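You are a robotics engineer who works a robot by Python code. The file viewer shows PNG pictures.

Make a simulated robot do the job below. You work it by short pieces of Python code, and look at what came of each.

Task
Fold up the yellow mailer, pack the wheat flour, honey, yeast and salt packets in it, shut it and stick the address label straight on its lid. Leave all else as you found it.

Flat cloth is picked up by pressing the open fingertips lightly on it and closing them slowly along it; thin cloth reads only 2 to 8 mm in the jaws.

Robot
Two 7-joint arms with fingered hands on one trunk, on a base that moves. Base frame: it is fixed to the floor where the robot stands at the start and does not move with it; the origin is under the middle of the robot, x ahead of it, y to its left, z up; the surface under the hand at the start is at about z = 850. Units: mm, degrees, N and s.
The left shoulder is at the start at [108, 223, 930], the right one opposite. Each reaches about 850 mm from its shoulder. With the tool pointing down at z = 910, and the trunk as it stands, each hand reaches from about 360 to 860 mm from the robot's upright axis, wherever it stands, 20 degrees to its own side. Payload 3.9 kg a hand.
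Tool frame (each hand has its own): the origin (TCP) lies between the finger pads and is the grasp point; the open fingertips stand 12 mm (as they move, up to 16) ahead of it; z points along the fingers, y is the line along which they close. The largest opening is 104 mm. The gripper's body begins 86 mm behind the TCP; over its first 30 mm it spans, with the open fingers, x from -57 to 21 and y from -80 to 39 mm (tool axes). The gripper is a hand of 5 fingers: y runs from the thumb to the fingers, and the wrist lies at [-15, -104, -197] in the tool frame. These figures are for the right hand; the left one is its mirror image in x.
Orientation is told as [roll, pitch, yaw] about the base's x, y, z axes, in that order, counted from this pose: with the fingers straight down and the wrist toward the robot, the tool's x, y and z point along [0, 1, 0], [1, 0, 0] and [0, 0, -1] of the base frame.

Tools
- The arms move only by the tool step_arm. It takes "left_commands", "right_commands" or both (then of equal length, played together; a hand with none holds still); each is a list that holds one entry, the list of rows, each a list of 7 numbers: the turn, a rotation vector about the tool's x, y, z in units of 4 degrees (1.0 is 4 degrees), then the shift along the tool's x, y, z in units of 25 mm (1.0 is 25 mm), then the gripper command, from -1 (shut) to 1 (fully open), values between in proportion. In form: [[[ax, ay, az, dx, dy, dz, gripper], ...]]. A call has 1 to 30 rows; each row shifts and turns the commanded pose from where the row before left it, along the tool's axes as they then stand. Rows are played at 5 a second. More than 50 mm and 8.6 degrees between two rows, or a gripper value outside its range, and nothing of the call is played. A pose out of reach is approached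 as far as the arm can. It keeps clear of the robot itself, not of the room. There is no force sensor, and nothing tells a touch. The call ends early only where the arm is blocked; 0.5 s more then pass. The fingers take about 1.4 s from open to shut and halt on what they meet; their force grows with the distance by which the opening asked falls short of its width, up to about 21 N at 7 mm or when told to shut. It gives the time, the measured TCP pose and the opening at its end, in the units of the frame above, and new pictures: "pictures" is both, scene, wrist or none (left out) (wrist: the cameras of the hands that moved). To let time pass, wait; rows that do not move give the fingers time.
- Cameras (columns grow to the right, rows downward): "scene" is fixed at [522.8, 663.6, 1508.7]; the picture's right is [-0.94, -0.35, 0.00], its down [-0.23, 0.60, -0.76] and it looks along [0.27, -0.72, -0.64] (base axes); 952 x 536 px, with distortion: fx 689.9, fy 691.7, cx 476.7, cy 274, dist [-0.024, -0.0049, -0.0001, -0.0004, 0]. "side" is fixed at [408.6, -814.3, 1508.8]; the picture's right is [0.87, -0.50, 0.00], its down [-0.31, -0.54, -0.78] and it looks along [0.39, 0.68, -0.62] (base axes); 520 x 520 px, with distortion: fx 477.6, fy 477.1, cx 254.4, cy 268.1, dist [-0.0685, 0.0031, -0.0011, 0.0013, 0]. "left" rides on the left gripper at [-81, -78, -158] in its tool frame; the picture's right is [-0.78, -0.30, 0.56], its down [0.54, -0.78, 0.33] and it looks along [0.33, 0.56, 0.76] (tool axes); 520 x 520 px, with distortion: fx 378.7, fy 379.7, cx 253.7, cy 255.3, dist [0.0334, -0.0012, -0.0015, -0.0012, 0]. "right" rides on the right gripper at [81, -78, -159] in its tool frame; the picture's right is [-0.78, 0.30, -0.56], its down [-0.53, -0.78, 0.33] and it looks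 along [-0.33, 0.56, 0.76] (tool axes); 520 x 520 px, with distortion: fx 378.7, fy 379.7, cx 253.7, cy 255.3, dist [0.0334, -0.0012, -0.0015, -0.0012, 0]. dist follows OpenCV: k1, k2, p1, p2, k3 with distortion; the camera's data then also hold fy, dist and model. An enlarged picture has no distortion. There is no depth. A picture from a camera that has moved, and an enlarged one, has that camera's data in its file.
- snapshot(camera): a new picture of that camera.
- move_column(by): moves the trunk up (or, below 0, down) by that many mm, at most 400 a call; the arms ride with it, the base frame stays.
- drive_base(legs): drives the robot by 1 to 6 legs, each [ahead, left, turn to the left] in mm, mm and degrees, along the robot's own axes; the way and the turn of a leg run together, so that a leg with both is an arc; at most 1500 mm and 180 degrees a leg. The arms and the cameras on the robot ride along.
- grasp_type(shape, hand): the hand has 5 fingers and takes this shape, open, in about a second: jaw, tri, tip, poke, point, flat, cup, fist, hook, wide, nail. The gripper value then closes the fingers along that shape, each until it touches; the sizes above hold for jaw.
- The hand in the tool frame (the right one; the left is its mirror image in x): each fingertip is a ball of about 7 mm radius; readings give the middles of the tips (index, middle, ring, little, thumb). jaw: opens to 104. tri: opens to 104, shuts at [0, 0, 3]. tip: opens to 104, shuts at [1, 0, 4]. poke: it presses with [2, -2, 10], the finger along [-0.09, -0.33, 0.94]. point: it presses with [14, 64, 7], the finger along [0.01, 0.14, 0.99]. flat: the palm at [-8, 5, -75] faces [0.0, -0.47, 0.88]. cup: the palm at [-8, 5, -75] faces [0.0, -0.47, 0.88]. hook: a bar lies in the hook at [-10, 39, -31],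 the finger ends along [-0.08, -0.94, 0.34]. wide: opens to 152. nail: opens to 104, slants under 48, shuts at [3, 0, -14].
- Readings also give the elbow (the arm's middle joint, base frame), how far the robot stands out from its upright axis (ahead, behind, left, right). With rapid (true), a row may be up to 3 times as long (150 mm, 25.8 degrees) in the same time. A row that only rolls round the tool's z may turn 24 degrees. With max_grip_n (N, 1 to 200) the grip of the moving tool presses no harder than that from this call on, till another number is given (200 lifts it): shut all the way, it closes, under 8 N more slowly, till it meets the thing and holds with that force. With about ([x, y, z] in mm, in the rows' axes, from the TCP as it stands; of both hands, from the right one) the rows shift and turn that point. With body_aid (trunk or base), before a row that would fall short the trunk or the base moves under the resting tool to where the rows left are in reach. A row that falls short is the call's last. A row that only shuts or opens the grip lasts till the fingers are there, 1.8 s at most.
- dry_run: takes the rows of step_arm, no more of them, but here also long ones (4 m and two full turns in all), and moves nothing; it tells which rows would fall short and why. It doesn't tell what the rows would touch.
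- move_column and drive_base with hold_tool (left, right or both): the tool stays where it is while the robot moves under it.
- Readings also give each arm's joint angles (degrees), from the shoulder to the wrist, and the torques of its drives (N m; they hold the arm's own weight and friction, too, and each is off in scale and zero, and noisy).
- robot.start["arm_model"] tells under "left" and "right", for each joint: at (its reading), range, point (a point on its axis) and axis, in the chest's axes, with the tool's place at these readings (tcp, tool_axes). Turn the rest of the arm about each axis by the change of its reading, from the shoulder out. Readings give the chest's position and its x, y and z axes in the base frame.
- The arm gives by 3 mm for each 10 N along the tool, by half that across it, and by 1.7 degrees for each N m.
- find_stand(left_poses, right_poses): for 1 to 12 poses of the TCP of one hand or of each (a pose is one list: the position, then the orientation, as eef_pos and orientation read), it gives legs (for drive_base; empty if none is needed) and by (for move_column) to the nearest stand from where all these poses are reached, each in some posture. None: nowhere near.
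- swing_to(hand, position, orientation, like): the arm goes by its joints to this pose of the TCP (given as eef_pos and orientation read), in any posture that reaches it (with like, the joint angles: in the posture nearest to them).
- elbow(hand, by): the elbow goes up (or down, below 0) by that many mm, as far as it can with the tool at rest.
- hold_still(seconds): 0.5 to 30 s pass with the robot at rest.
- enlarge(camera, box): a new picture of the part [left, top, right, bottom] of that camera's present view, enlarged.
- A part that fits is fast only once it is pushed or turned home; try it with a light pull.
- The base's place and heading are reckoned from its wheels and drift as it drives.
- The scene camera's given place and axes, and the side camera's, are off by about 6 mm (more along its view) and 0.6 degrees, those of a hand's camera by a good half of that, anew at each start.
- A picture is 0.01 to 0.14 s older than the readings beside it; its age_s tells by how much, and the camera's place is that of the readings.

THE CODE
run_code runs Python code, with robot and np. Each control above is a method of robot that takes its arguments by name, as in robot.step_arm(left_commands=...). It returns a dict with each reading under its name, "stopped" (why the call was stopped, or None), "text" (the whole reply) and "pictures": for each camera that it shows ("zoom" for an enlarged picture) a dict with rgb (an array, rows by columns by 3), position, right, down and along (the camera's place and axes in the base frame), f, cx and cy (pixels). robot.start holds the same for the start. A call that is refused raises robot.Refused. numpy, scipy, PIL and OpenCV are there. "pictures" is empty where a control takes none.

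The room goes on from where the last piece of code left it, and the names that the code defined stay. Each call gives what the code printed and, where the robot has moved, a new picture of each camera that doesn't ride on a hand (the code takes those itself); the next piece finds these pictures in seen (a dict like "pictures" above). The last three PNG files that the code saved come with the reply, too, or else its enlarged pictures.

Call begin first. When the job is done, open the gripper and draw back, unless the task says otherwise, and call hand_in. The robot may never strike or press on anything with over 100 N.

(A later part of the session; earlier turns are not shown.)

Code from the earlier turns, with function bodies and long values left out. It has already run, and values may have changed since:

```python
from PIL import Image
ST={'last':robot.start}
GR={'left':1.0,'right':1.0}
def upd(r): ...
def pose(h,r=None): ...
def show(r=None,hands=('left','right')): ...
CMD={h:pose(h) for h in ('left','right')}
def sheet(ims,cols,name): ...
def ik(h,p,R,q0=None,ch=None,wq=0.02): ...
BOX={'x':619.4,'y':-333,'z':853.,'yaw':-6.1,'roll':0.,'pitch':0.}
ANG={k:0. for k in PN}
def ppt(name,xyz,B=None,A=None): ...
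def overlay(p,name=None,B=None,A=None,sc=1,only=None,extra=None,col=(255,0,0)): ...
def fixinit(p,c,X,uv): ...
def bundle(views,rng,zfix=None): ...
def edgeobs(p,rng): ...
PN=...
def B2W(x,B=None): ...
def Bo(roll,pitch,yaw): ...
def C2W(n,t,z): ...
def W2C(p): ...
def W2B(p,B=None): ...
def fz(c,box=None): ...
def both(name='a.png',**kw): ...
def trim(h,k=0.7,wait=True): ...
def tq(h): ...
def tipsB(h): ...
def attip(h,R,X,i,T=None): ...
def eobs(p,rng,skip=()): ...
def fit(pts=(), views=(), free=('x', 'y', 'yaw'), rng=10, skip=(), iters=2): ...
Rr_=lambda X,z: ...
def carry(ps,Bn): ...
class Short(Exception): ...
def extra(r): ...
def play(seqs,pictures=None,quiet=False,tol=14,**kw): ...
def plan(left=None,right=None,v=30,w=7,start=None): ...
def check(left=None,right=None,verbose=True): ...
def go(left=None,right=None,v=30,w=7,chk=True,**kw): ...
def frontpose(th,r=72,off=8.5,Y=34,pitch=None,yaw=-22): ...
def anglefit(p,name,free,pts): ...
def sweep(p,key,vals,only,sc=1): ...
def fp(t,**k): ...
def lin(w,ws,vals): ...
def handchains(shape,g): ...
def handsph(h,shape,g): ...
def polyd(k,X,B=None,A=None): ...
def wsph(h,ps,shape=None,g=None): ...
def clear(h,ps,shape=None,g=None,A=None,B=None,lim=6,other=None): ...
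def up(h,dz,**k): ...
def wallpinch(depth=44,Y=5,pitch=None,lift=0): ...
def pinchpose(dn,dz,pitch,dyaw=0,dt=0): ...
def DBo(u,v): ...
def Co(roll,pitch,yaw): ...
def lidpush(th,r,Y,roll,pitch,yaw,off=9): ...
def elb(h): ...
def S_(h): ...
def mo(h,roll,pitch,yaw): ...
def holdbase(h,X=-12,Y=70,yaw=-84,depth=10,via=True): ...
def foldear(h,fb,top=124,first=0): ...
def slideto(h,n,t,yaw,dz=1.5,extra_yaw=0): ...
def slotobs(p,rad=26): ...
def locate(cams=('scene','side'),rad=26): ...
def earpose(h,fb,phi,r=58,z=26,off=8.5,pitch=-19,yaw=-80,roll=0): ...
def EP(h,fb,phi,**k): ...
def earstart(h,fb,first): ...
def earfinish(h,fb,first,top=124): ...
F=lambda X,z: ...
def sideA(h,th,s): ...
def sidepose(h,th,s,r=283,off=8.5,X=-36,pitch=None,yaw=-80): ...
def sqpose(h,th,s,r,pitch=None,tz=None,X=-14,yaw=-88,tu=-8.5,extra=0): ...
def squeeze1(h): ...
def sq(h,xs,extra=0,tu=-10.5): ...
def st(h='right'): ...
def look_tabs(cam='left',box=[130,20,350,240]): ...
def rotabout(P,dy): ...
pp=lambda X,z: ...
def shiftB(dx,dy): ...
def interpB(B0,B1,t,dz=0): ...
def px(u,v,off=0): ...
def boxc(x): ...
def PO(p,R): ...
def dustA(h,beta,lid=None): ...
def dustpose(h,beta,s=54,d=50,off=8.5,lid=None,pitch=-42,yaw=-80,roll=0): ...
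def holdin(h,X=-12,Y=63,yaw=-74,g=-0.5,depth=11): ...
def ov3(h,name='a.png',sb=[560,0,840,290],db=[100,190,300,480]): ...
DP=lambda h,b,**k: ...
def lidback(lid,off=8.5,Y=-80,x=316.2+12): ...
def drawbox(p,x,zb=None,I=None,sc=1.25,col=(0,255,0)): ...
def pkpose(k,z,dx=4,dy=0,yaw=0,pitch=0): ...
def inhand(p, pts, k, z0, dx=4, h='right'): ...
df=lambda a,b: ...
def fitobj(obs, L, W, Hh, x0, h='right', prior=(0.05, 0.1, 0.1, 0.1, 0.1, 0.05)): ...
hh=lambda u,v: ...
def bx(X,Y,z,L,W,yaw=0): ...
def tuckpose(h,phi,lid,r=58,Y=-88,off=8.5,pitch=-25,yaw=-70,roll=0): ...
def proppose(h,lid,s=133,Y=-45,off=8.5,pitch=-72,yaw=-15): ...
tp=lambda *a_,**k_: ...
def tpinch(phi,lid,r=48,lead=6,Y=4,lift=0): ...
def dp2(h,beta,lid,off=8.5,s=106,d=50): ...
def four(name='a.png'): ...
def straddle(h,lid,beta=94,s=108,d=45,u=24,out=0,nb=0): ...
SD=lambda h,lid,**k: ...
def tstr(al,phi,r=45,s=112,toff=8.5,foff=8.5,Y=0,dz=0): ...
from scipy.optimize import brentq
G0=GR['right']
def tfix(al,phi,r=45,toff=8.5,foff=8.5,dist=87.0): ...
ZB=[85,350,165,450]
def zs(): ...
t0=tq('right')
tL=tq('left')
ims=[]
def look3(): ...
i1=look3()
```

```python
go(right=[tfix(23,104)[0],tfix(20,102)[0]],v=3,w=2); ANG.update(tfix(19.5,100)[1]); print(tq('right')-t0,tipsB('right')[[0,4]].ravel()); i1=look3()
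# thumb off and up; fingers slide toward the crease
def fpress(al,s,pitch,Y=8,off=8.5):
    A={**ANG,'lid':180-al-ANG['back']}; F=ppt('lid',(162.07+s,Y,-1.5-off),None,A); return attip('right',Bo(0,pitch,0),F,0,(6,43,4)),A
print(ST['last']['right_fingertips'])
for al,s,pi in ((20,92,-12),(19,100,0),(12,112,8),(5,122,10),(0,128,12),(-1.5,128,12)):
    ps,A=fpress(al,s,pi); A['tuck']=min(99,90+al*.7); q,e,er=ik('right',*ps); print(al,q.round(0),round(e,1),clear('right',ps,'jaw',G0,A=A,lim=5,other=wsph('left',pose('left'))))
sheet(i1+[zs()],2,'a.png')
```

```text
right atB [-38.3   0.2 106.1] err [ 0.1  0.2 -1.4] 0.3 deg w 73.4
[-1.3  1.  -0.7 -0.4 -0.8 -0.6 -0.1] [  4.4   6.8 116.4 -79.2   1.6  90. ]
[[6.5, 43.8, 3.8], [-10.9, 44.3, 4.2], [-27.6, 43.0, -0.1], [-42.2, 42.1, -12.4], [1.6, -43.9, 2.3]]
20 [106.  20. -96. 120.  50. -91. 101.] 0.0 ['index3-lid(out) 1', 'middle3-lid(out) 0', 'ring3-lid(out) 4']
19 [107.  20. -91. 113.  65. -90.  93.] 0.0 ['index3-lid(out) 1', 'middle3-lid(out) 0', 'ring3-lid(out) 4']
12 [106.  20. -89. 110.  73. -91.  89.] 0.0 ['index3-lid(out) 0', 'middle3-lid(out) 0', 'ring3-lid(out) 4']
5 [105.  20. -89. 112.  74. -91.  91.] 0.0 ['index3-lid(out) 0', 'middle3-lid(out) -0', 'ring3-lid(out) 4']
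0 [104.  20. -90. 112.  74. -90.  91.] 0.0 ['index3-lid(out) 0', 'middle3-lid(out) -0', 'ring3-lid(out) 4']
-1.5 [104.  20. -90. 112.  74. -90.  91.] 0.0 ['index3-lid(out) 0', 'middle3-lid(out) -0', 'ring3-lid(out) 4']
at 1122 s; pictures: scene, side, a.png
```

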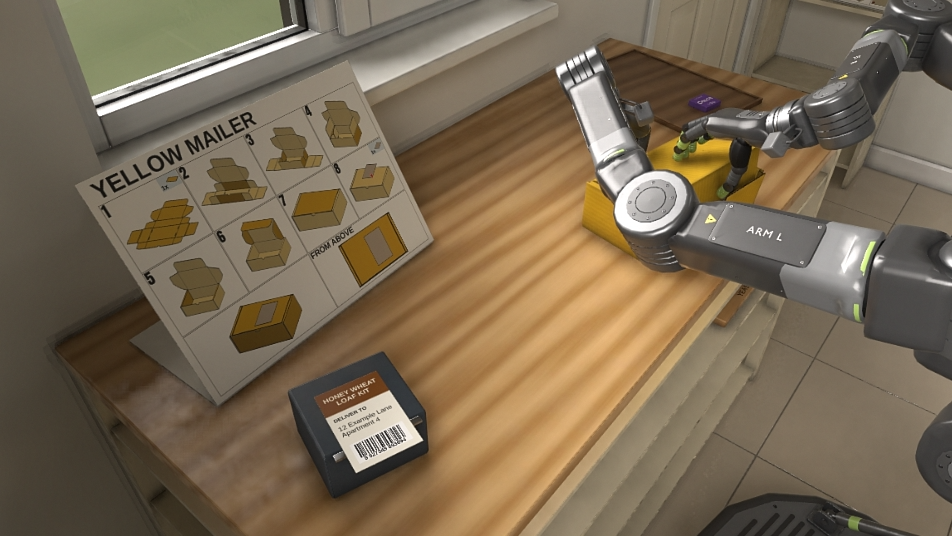

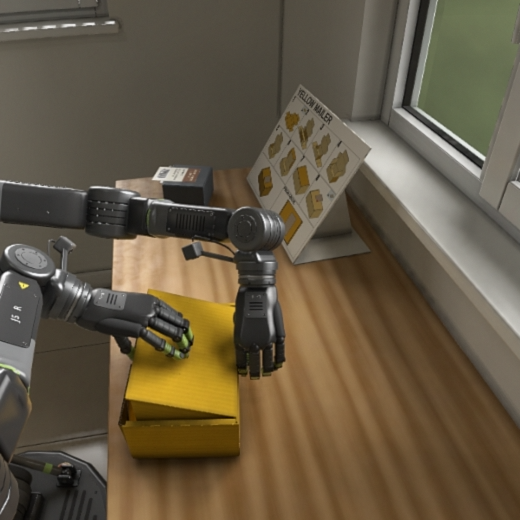

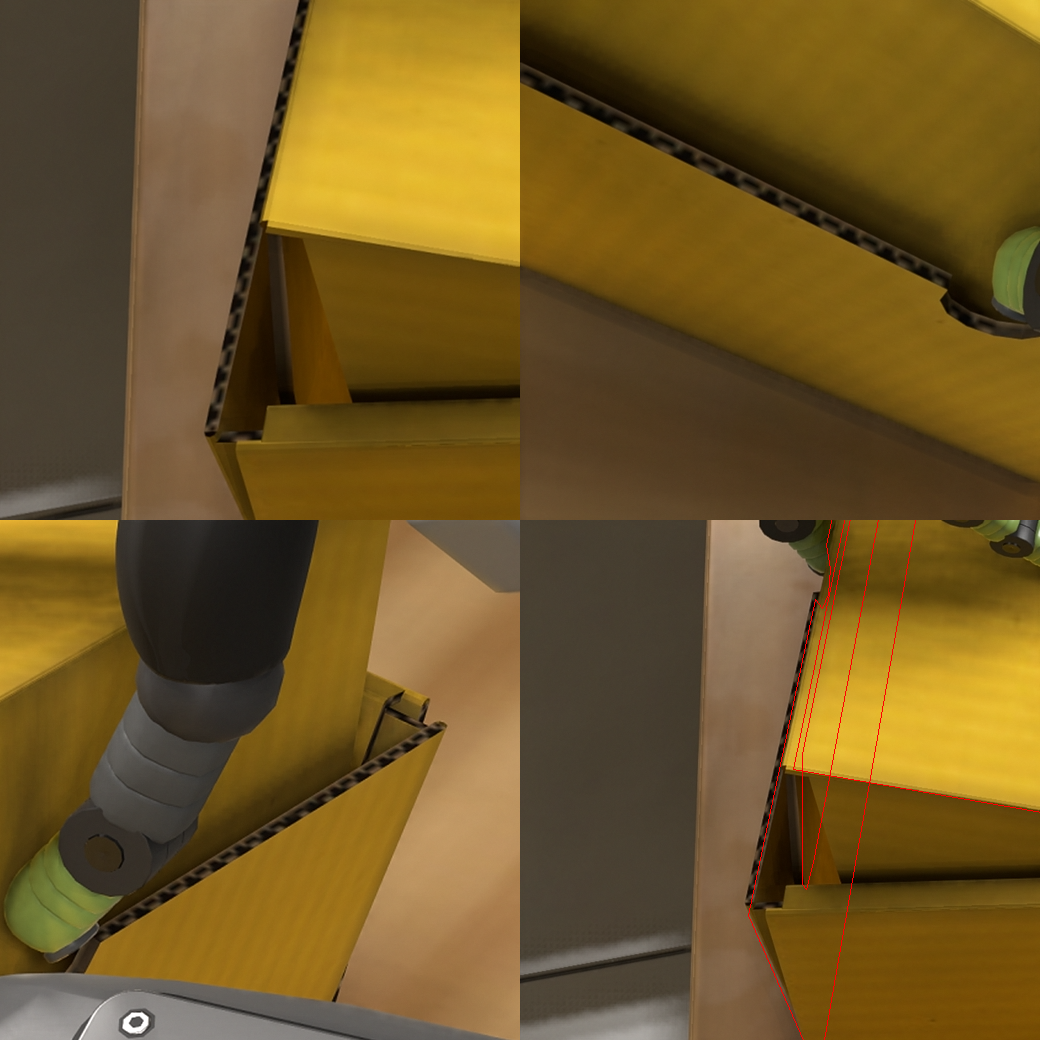

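```python
ims=[]
for seg in ([(20,92,-12),(19,100,0)],[(12,112,8)],[(5,122,10)],[(0,128,12)]):
    go(right=[fpress(*x)[0] for x in seg],v=3,w=2); ANG.update(fpress(*seg[-1])[1]); ANG['tuck']=min(99,90+seg[-1][0]*.6); print(tq('right')-t0,tq('left')-tL,tipsB('right')[0]); ims.append(zs())
sheet(ims,2,'b.png'); _=four()
```

```text
right atB [-54.    1.8 124.4] err [-0.2 -0.2 -1.2] 0.3 deg w 73.1
[ 0.   0.8  0.   0.2 -0.4 -0.1 -0. ] [ 0.   0.4 -0.7  0.8  0.  -0.1  0.1] [-10.2   8.4 120.8]
right atB [-67.5   2.5 122. ] err [ 1.4  0.5 -0.6] 0.2 deg w 72.6
[-1.4  0.6 -0.6  0.5  0.4 -0.1 -0.1] [-0.  -0.4  0.3  0.5  0.  -0.   0.1] [-24.6   9.  112.2]
right atB [-80.8   3.  111.5] err [ 0.6  1.  -0. ] 0.5 deg w 73.1
[-1.7 -0.4 -0.9  0.3  0.2 -0.1 -0. ] [-0.1  0.1 -0.6  0.9  0.  -0.   0. ] [-39.5   8.8 100.4]
right atB [-85.9   0.9 101.2] err [ 2.4 -1.1 -1.2] 0.2 deg w 73.2
[-1.7  0.1 -0.4  0.9  0.3 -0.1 -0. ] [-0.1 -0.2 -0.4  0.9  0.1  0.   0.1] [-45.    6.8  88.5]
at 1129 s; pictures: scene, side, b.png, a.png
```

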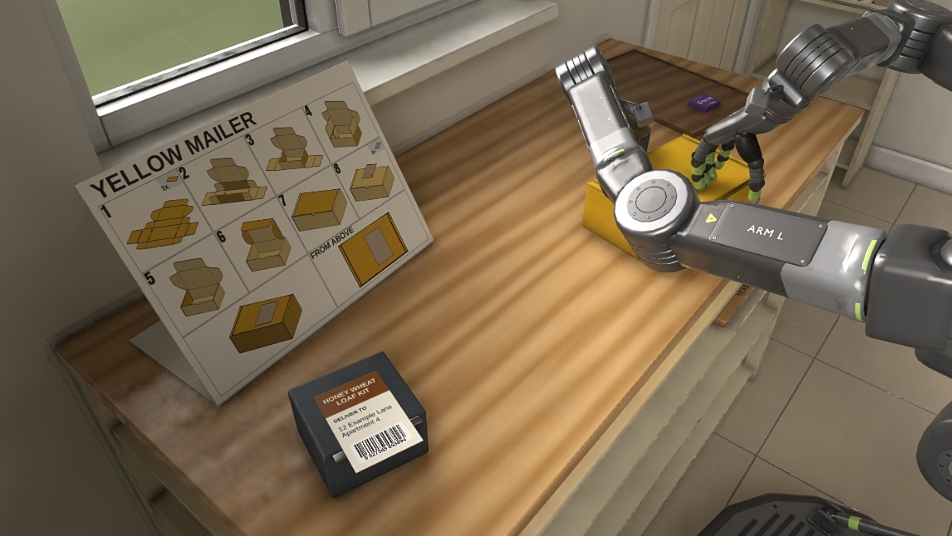

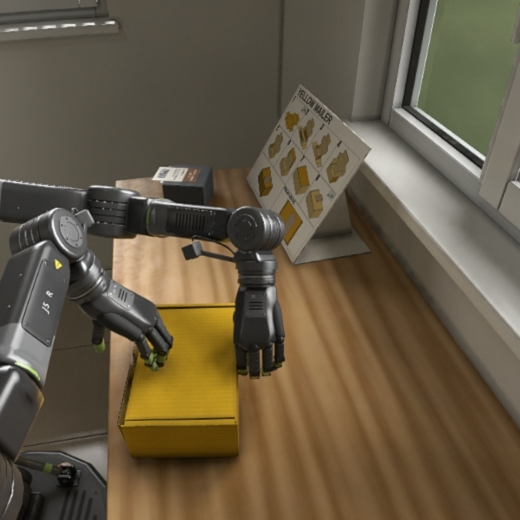

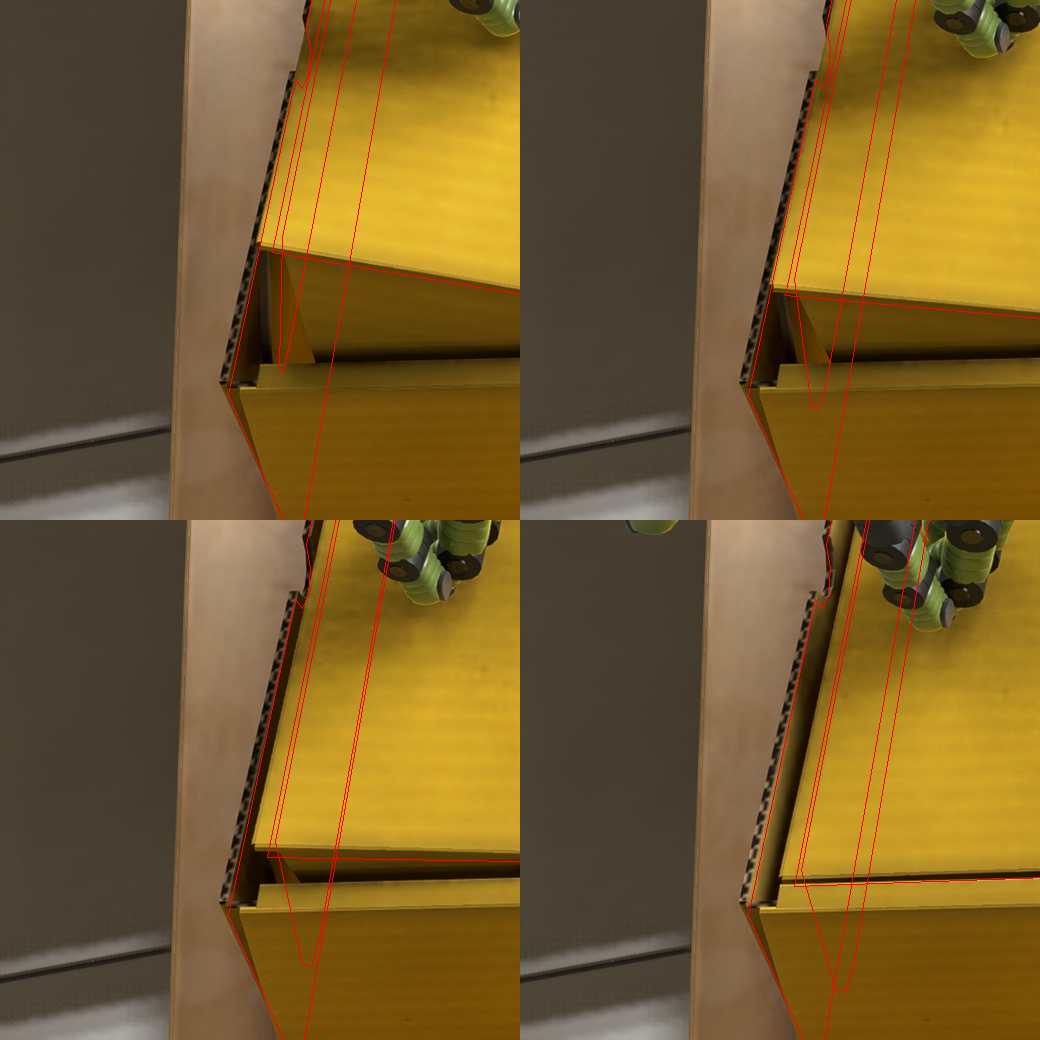

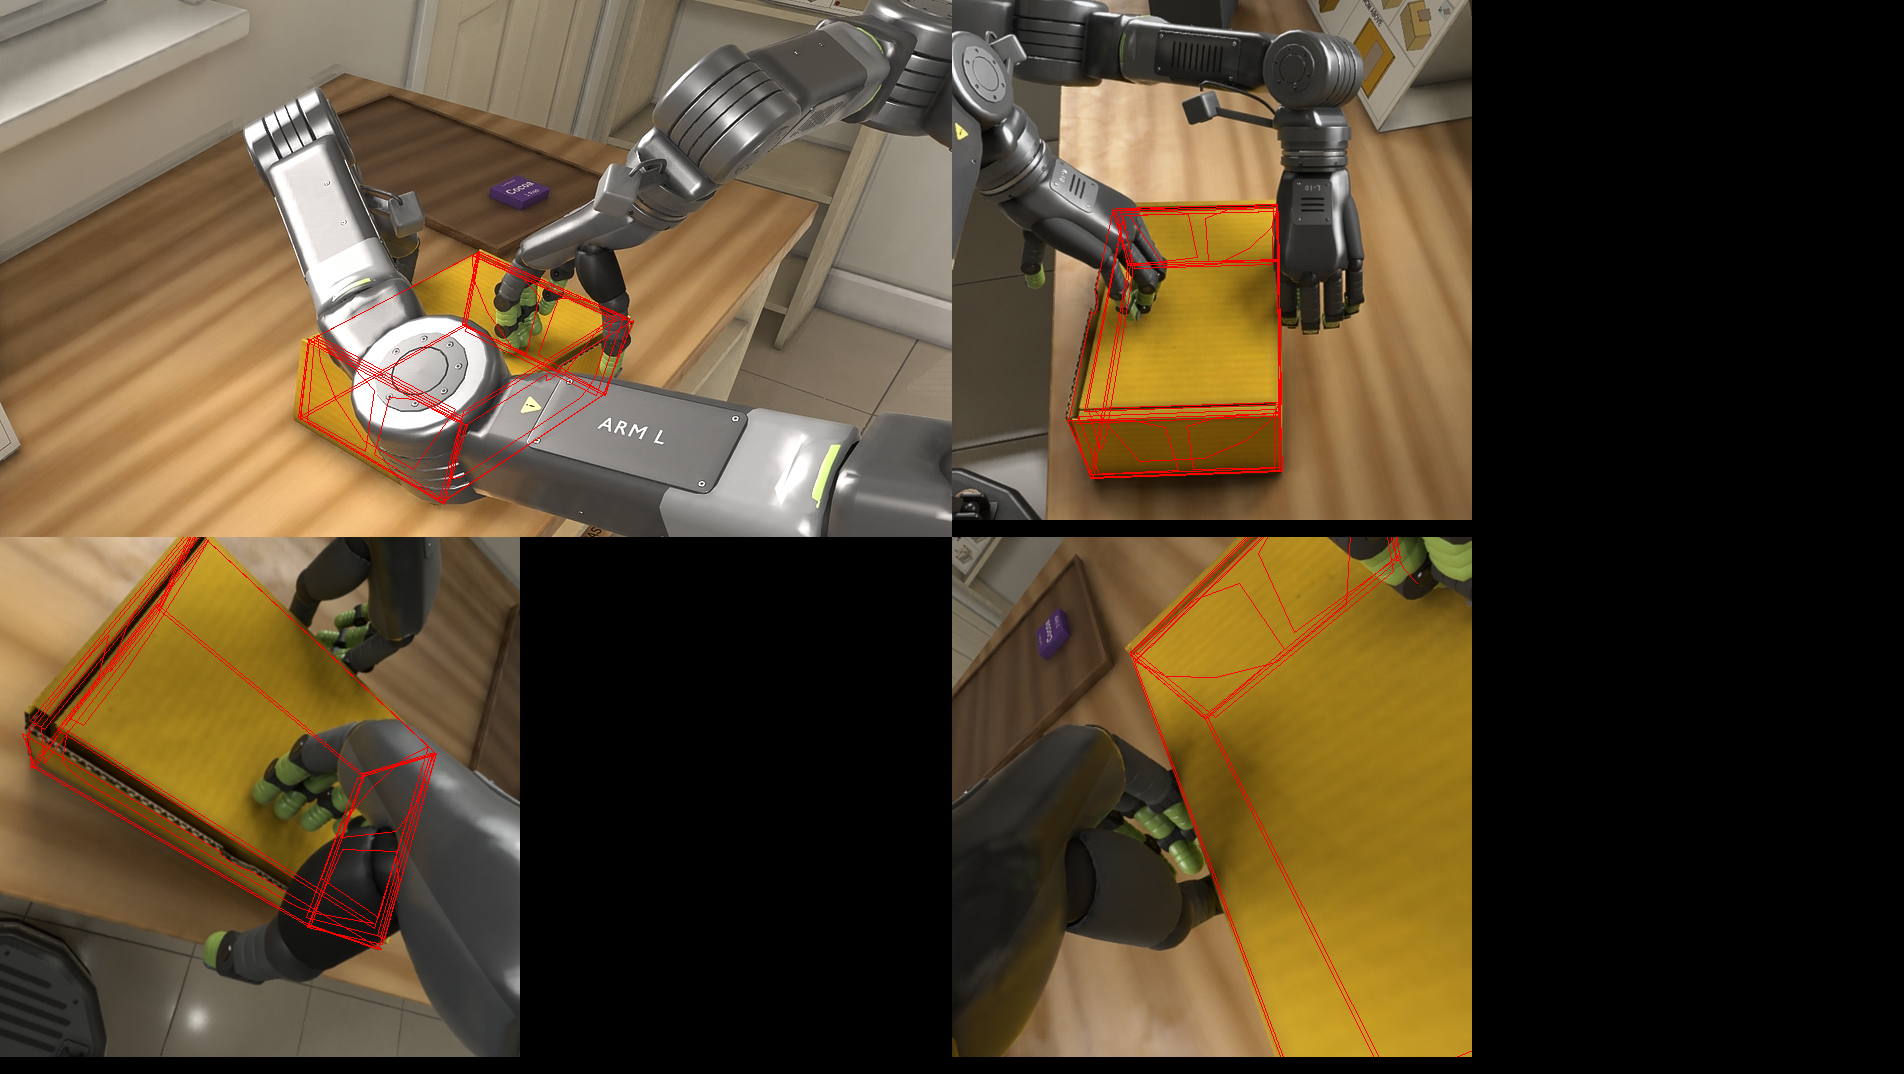

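```python
import inspect
show()
print(BOX, ANG)
```

```text
t 1129.0 stopped: None base [122.0, -95.3, -28.6] chest [118.0, -90.9, 1121.3]
  left [655.0, -367.7, 897.2] [0.0, 0.1, -119.8] w 6.7 jaw q [80.2, 9.3, -56.8, 48.4, 89.7, -82.2, -58.7] elb [551.8, -33.0, 1048.5]
  right [487.7, -291.7, 954.5] [0.1, 11.8, -27.7] w 73.2 jaw q [97.7, 19.8, -83.1, 112.5, 70.0, -96.5, 89.3] elb [274.1, -536.0, 1137.5]
{'x': np.float64(563.2436582665266), 'y': np.float64(-332.4975924231772), 'z': 853.3, 'yaw': -27.745934854511706, 'roll': 0, 'pitch': 0} {'base': 0.0, 'front': 86, 'back': 89, 'lid': 91, 'tuck': 90.0, 'fearL': 88, 'bearL': 90, 'sideL': 90, 'spineL': 90.0, 'innerL': 90.0, 'dustL': 89, 'fearR': 88, 'bearR': 90, 'sideR': 90, 'spineR': 90.0, 'innerR': 90.0, 'dustR': 89}
at 1129 s; pictures: none, as the robot has not moved
```

```python
a,b,c,d=four()
```

```text
at 1129 s; pictures: a.png
```

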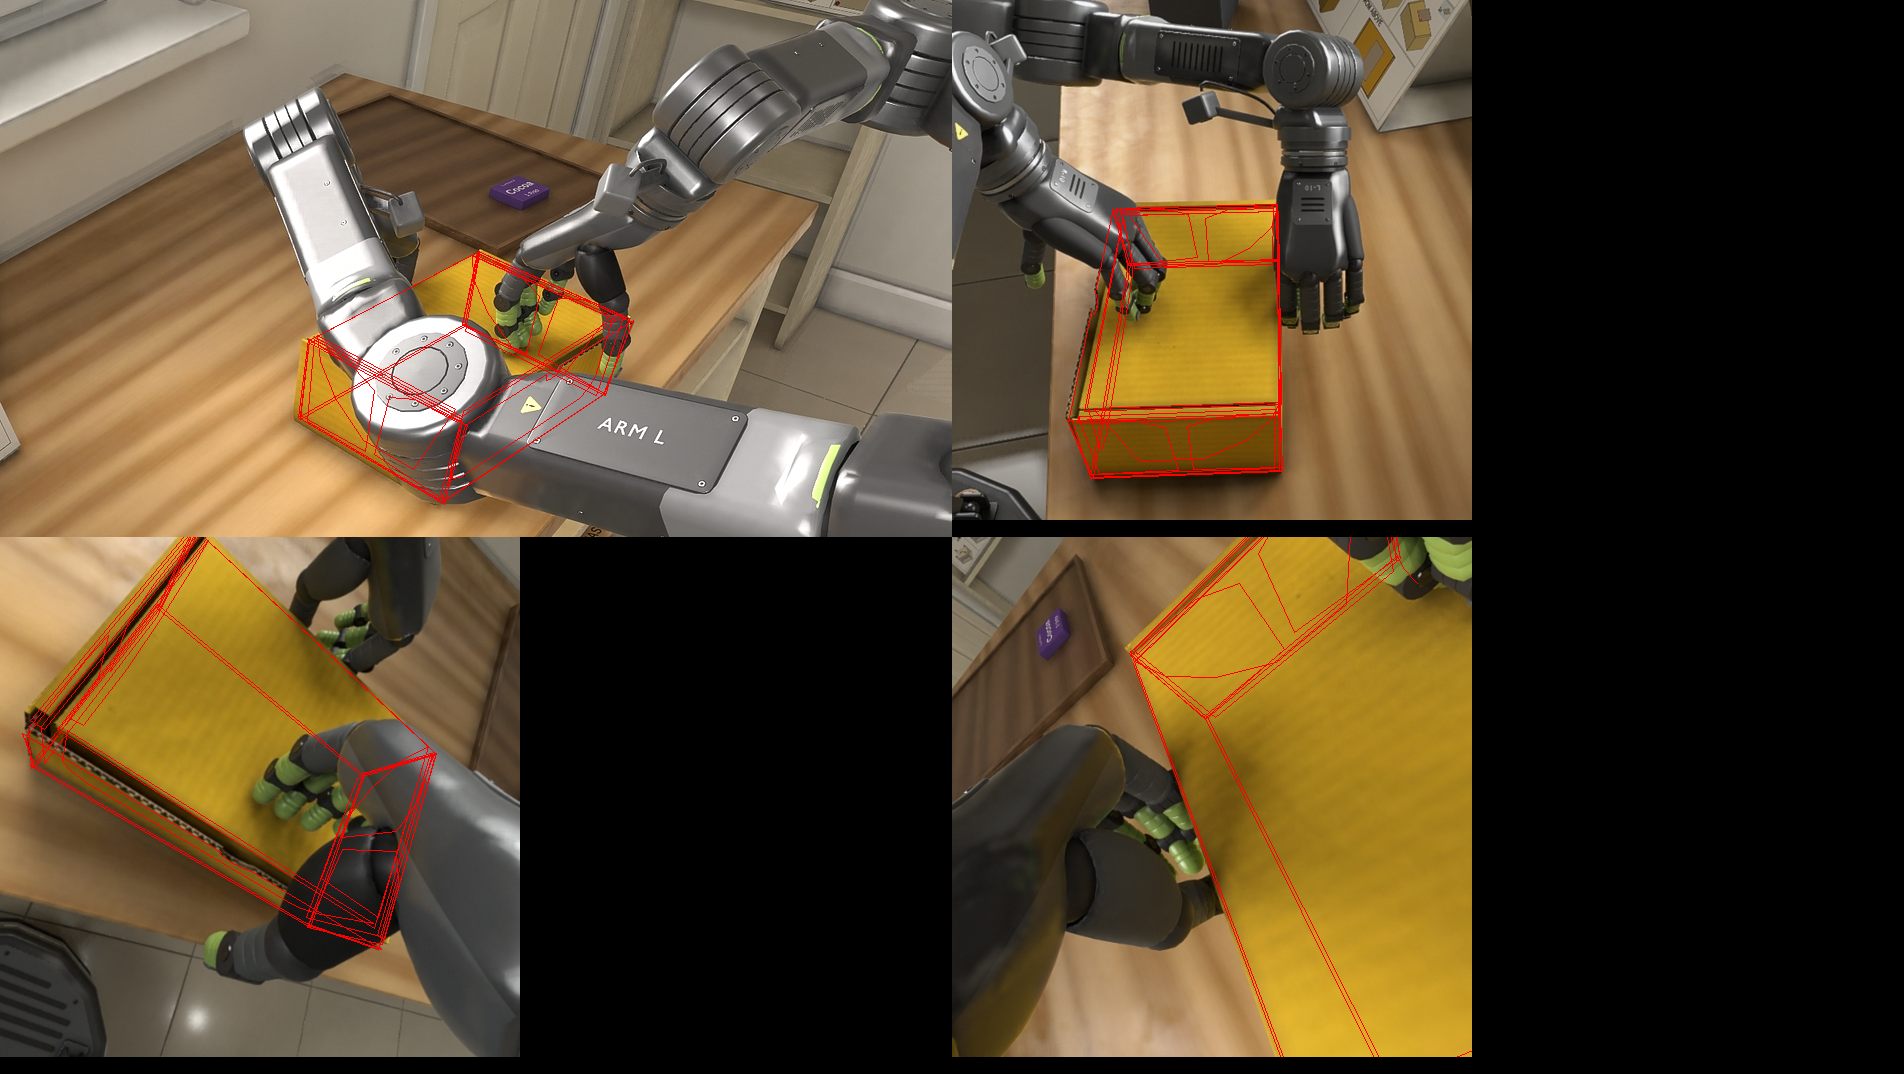

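```python
print(tipsB('right'), tq('right'))
ps,A=fpress(-1.5,128,12)
go(right=ps,v=2,w=1,tol=20)
print(tipsB('right'), tq('right'))
i1=fz('right'); s1=fz('side',[100,360,230,490])
p0=CMD['right']
go(right=(p0[0]+[0,0,18],p0[1]),v=3,w=1)
upd(robot.hold_still(seconds=2))
i2=fz('right'); s2=fz('side',[100,360,230,490])
sheet([Image.fromarray(x['rgb']) for x in (i1,s1,i2,s2)],2,'a.png')
print(tipsB('right'))
```

```text
[[ -45.     6.8   88.5]
 [ -45.5  -10.6   89. ]
 [ -43.7  -26.6   92.5]
 [ -40.5  -41.2  103.9]
 [-129.3    0.8  107.1]] [13.6 -0.2  4.7 -0.4 -0.3 -0.  -0. ]
right atB [-88.6   2.2 100.3] err [-0.2  0.2  1.3] 0.3 deg w 72.3
[[ -47.8    8.    87.6]
 [ -47.1   -9.1   87.8]
 [ -46.5  -25.4   91.5]
 [ -44.4  -40.5  103.8]
 [-132.1    2.1  106.2]] [13.3 -0.8  4.  -0.8 -0.4  0.  -0. ]
right atB [-86.9   3.3 114.8] err [ 1.5  1.3 -2.2] 0.2 deg w 72.3
[[ -46.1    9.   102.1]
 [ -45.3   -8.1  102.4]
 [ -44.7  -24.4  106.1]
 [ -42.5  -39.5  118.4]
 [-130.3    2.9  120.9]]
at 1134 s; pictures: scene, side, a.png
```

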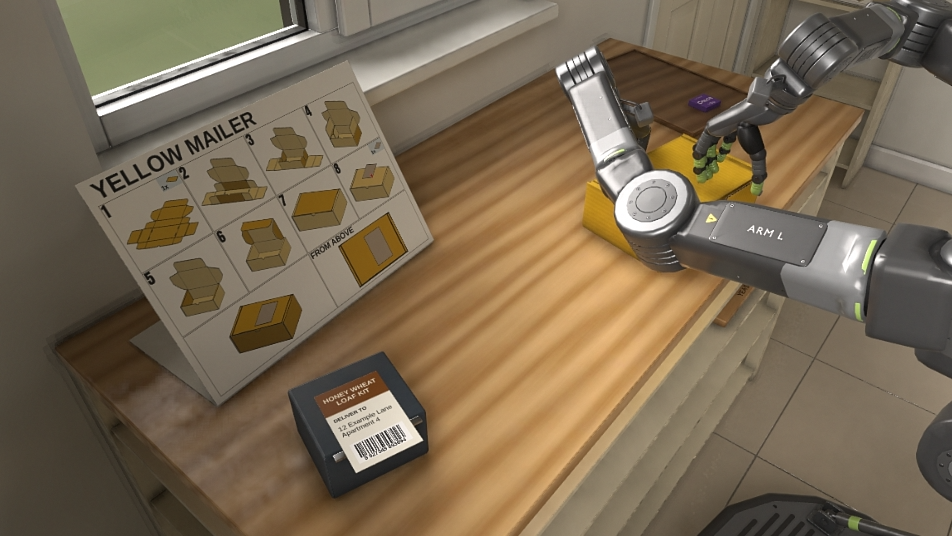

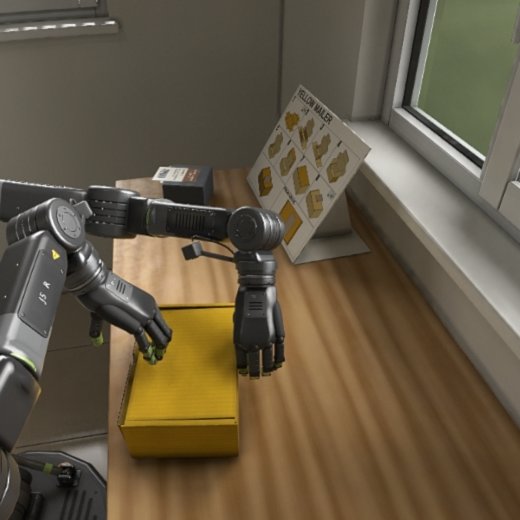

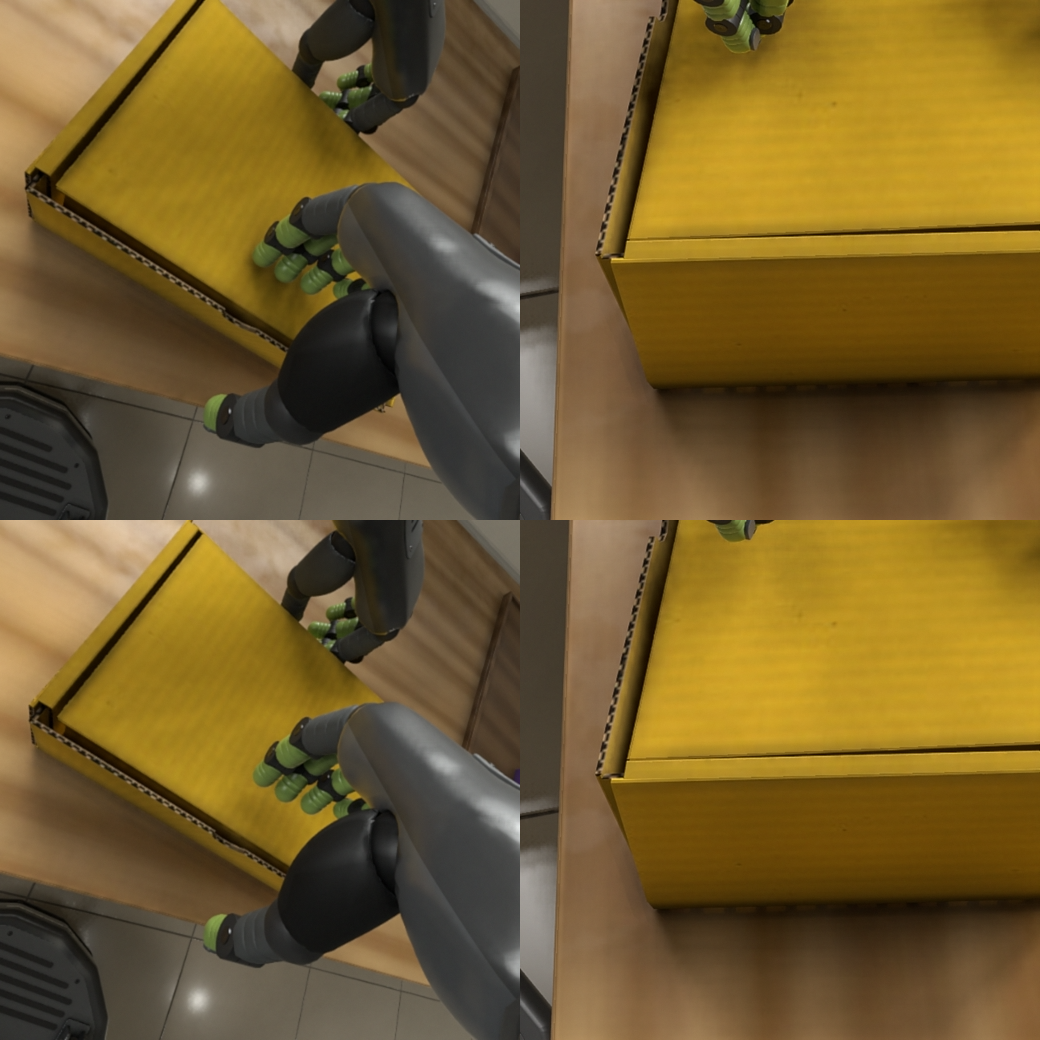

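```python
print(PN['front'],PN['tuck'],PN['lid'])
print(tipsB('left'))
def thp(X,z,pitch=-22,Y=12): return attip('right',Bo(0,pitch,0),B2W([X,Y,z]),4)
for X,z in [(-112,115),(-108,70),(-96,70),(-88,70)]:
    ps=thp(X,z); print(X,z,W2B(ps[0]),clear('right',ps,lim=10,other=wsph('left',pose('left'))))
print(check(right=[thp(-112,115),thp(-108,70),thp(-88,70)]))
```

```text
('base', (np.float64(-79.544), np.float64(0.0)), (0, 1), [(-79.544, 120.3103), (-161.57375, 120.80744999999999), (-161.57375, 10.9373), (-154.1165, 7.9544), (-151.1336, 0.0), (-154.1165, -7.9544), (-161.57375, -10.9373), (-161.57375, -120.80744999999999), (-79.544, -120.3103)]) ('lid', (np.float64(316.18739999999997), np.float64(0.0)), (0, -1), [(316.18739999999997, 107.3844), (375.8454, 106.88725), (387.777, 100.4243), (392.25135, 88.4927), (392.25135, -88.4927), (387.777, -100.4243), (375.8454, -106.88725), (316.18739999999997, -107.3844)]) ('back', (np.float64(162.0709), np.float64(0.0)), (0, -1), [(162.0709, 111.3616), (316.18739999999997, 111.3616), (316.18739999999997, -111.3616), (162.0709, -111.3616)])
[[ 91.8   1.   39.1]
 [107.8   0.7  40.3]
 [124.8   0.4  43.3]
 [140.3  -3.1  56.1]
 [ 98.2  22.2  41.1]]
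-112 115 [-72.6  12.1 134.2] []
-108 70 [-68.6  12.1  89.2] []
-96 70 [-56.6  12.1  89.2] ['thumb3-front(out) 3']
-88 70 [-48.6  12.1  89.2] ['thumb2-front(out) 7', 'thumb3-front(out) -5', 'thumb3-tuck(out) 7']
True
at 1134 s; pictures: scene, side
```

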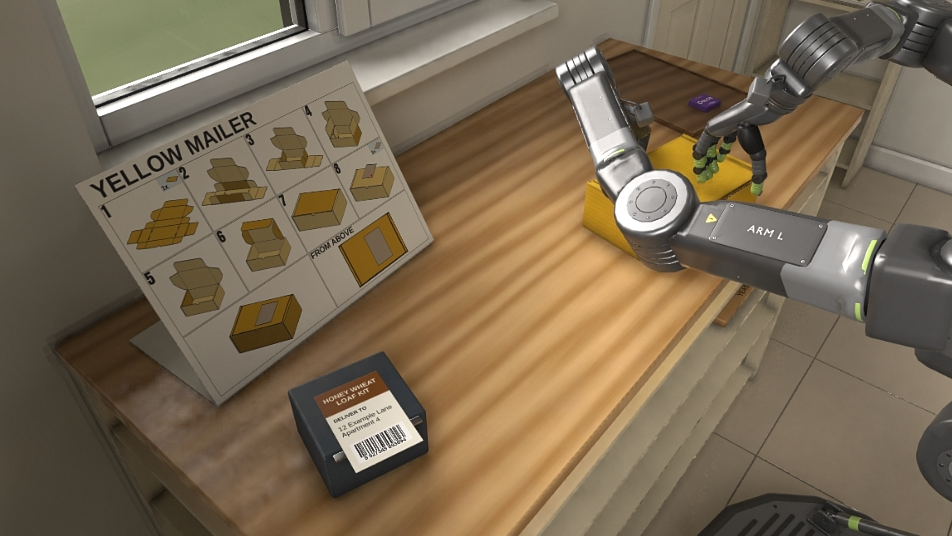

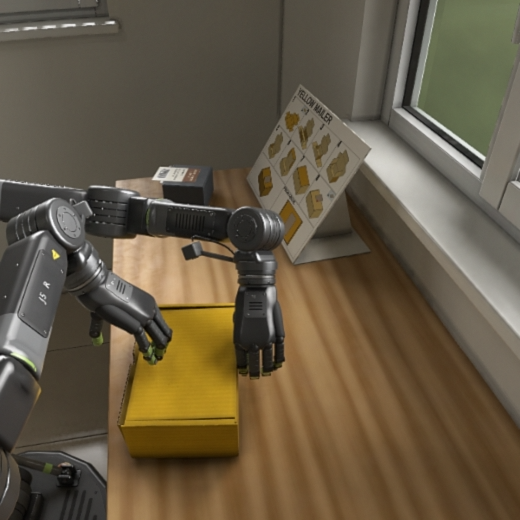

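```python
go(right=[thp(-115,118,Y=20),thp(-108,70,Y=20)],v=15,w=5)
go(right=thp(-97,70,Y=20),v=4)
s1=fz('side',[100,360,230,490]); print(tq('right'))
go(right=thp(-91,70,Y=20),v=2,tol=20); s2=fz('side',[100,360,230,490]); print(tq('right'),tipsB('right')[4])
go(right=thp(-86.5,70,Y=20),v=2,tol=20); s3=fz('side',[100,360,230,490]); print(tq('right'),tipsB('right')[4])
i2=fz('right')
sheet([overlay(x,only=('front','lid','base','back')) for x in (s1,s2,s3)]+[Image.fromarray(i2['rgb'])],2,'a.png')
```

```text
right atB [-67.6  20.5  88.3] err [ 1.1  0.4 -0.9] 0.3 deg w 72.3
right atB [-57.9  21.2  88.3] err [-0.2  1.1 -0.9] 0.2 deg w 72.3
[14.6  0.6  5.  -0.8 -1.1 -0.3 -0. ]
right atB [-50.9  21.8  88.4] err [ 0.7  1.7 -0.8] 0.2 deg w 72.8
[14.1  0.8  5.1 -1.3 -1.2 -0.4 -0.1] [-92.1  22.   68.8]
right atB [-46.1  20.5  88.2] err [-0.7  0.8 -1.4] 0.4 deg w 72.2
[15.2  1.1  4.9 -1.4 -1.4 -0.6 -0. ] [-86.9  21.6  69.1]
at 1140 s; pictures: scene, side, a.png
```

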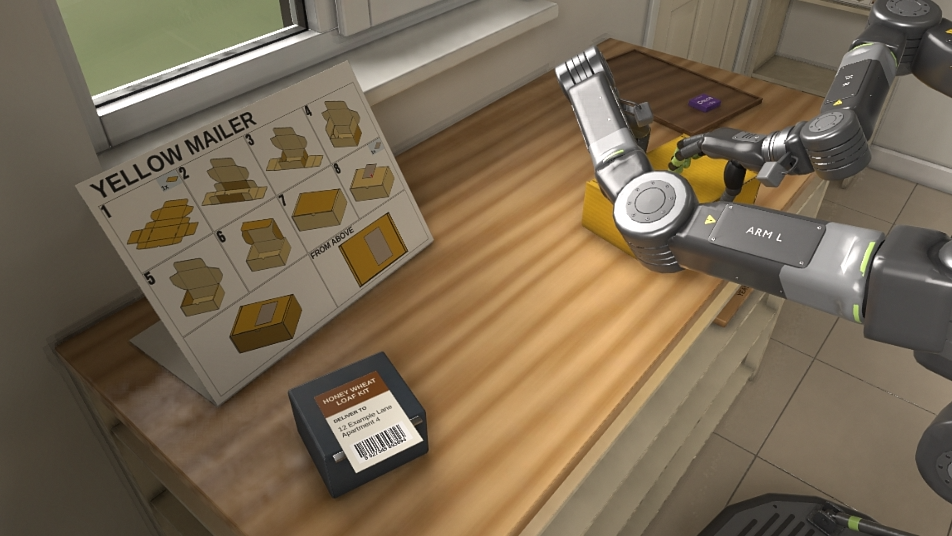

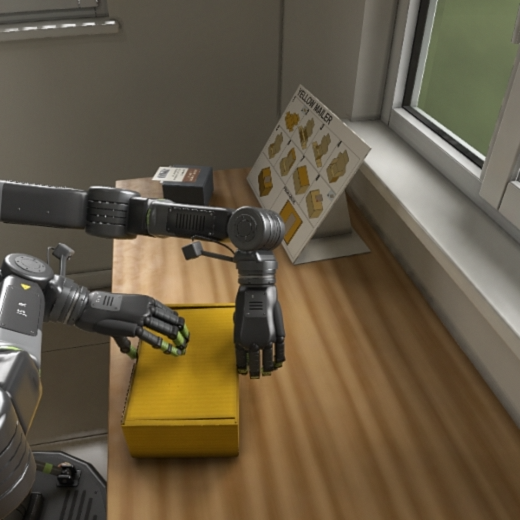

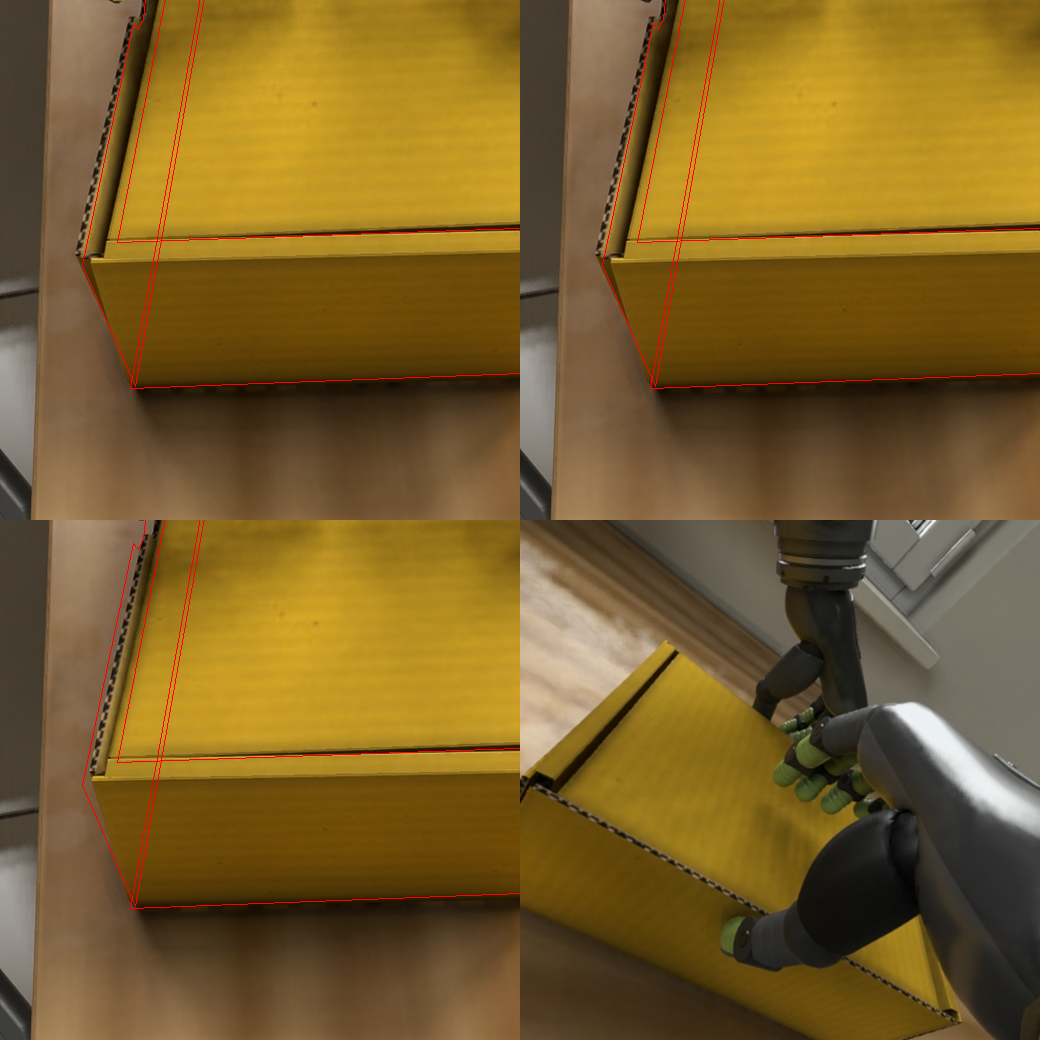

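```python
go(right=thp(-84.5,70,Y=20),v=2,tol=20); s1=fz('side',[100,360,230,490]); print(tq('right'),tipsB('right')[4])
go(right=thp(-104,70,Y=20),v=3)
upd(robot.hold_still(seconds=2))
s2=fz('side',[100,360,230,490]); i2=fz('right')
sheet([Image.fromarray(x['rgb']) for x in (s1,s2,i2)],3,'a.png')
```

```text
right atB [-43.6  19.9  88.4] err [ 0.1  1.1 -0.9] 0.4 deg w 72.8
[15.   1.2  4.9 -1.9 -1.4 -0.7 -0.1] [-83.6  19.5  69.5]
right atB [-64.1  22.   88. ] err [-0.1  1.7 -1.1] 0.2 deg w 71.4
at 1145 s; pictures: scene, side, a.png
```

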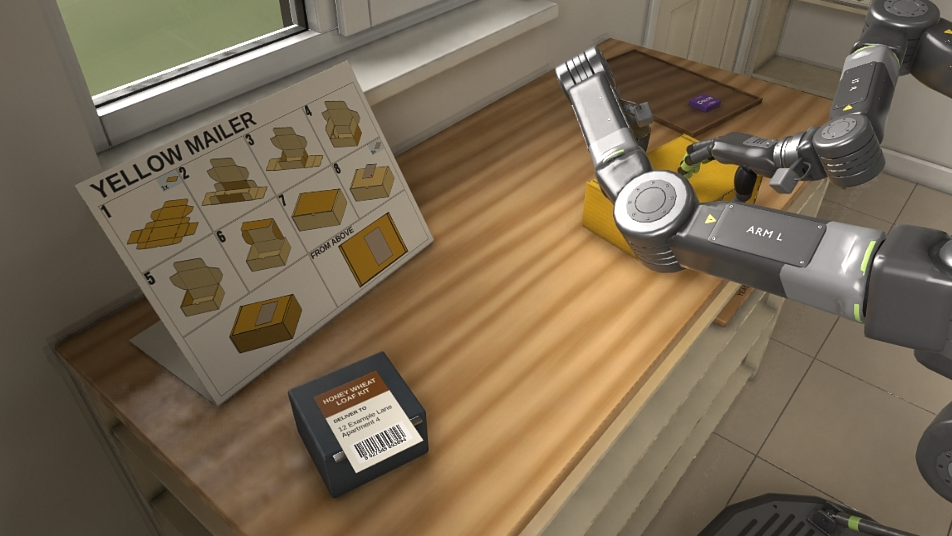

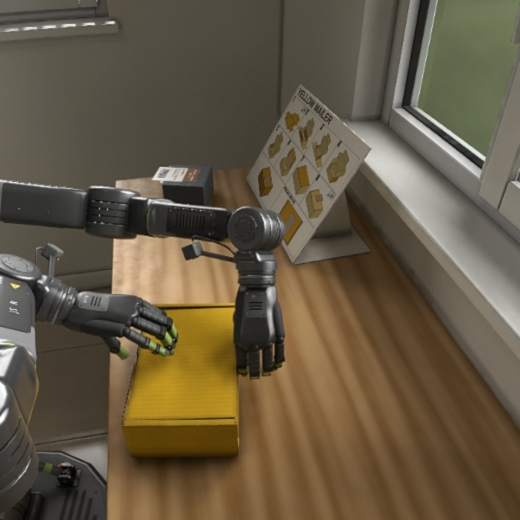

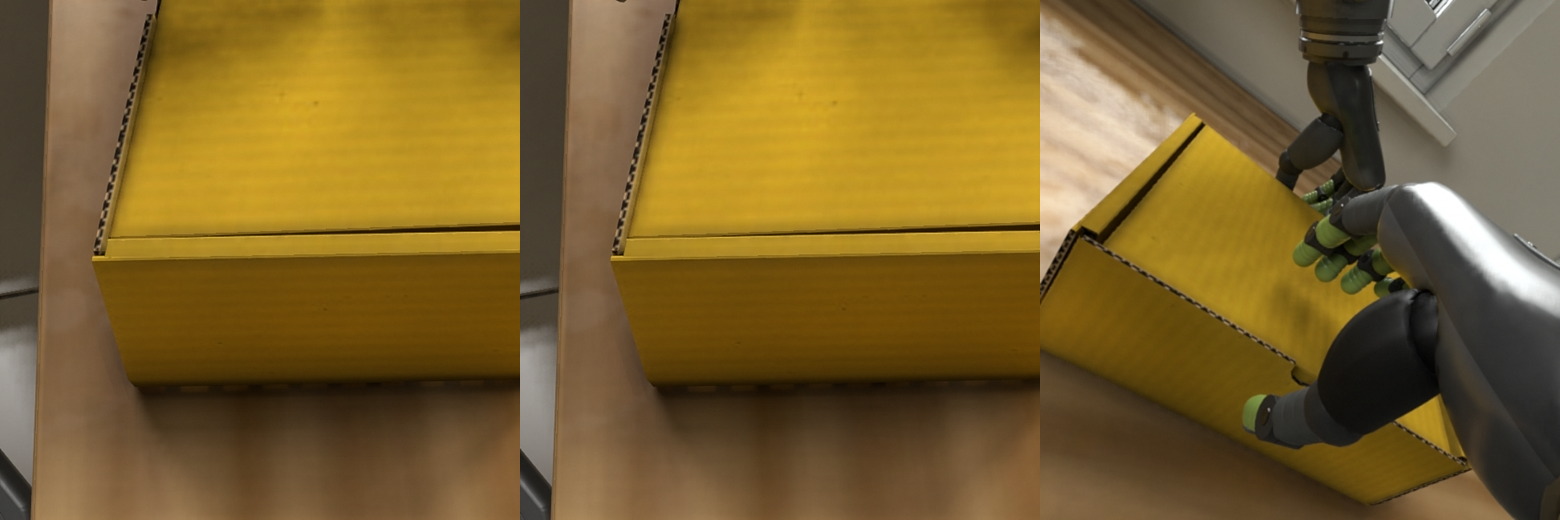

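```python
ANG.update(front=90,back=90,lid=90.5)
go(right=[thp(-118,70,Y=20),thp(-125,130,Y=0),(B2W([-110,-110,190]),Bo(0,-10,0))],v=15,w=5)
Rl=CMD['left'][1]
go(left=[(B2W([114,12,47]),Rl),(B2W([116,12,135]),Rl)],v=10)
go(left=[(B2W([118,60,140]),Rl),(B2W([60,170,180]),mo('left',0,0,-60)),(B2W([0,230,200]),mo('left',0,0,-20))],v=25,w=7)
a,b,c,d=four()
```

```text
right atB [-109.  -109.4  188.9] err [ 1.   0.6 -1.1] 0.4 deg w 71.4
left atB [114.6  11.6 136.2] err [-1.4 -0.4  1.2] 0.2 deg w 6.4
left atB [ -1.7 230.6 199.3] err [-1.7  0.6 -0.7] 0.3 deg w 6.4
at 1154 s; pictures: scene, side, a.png
```

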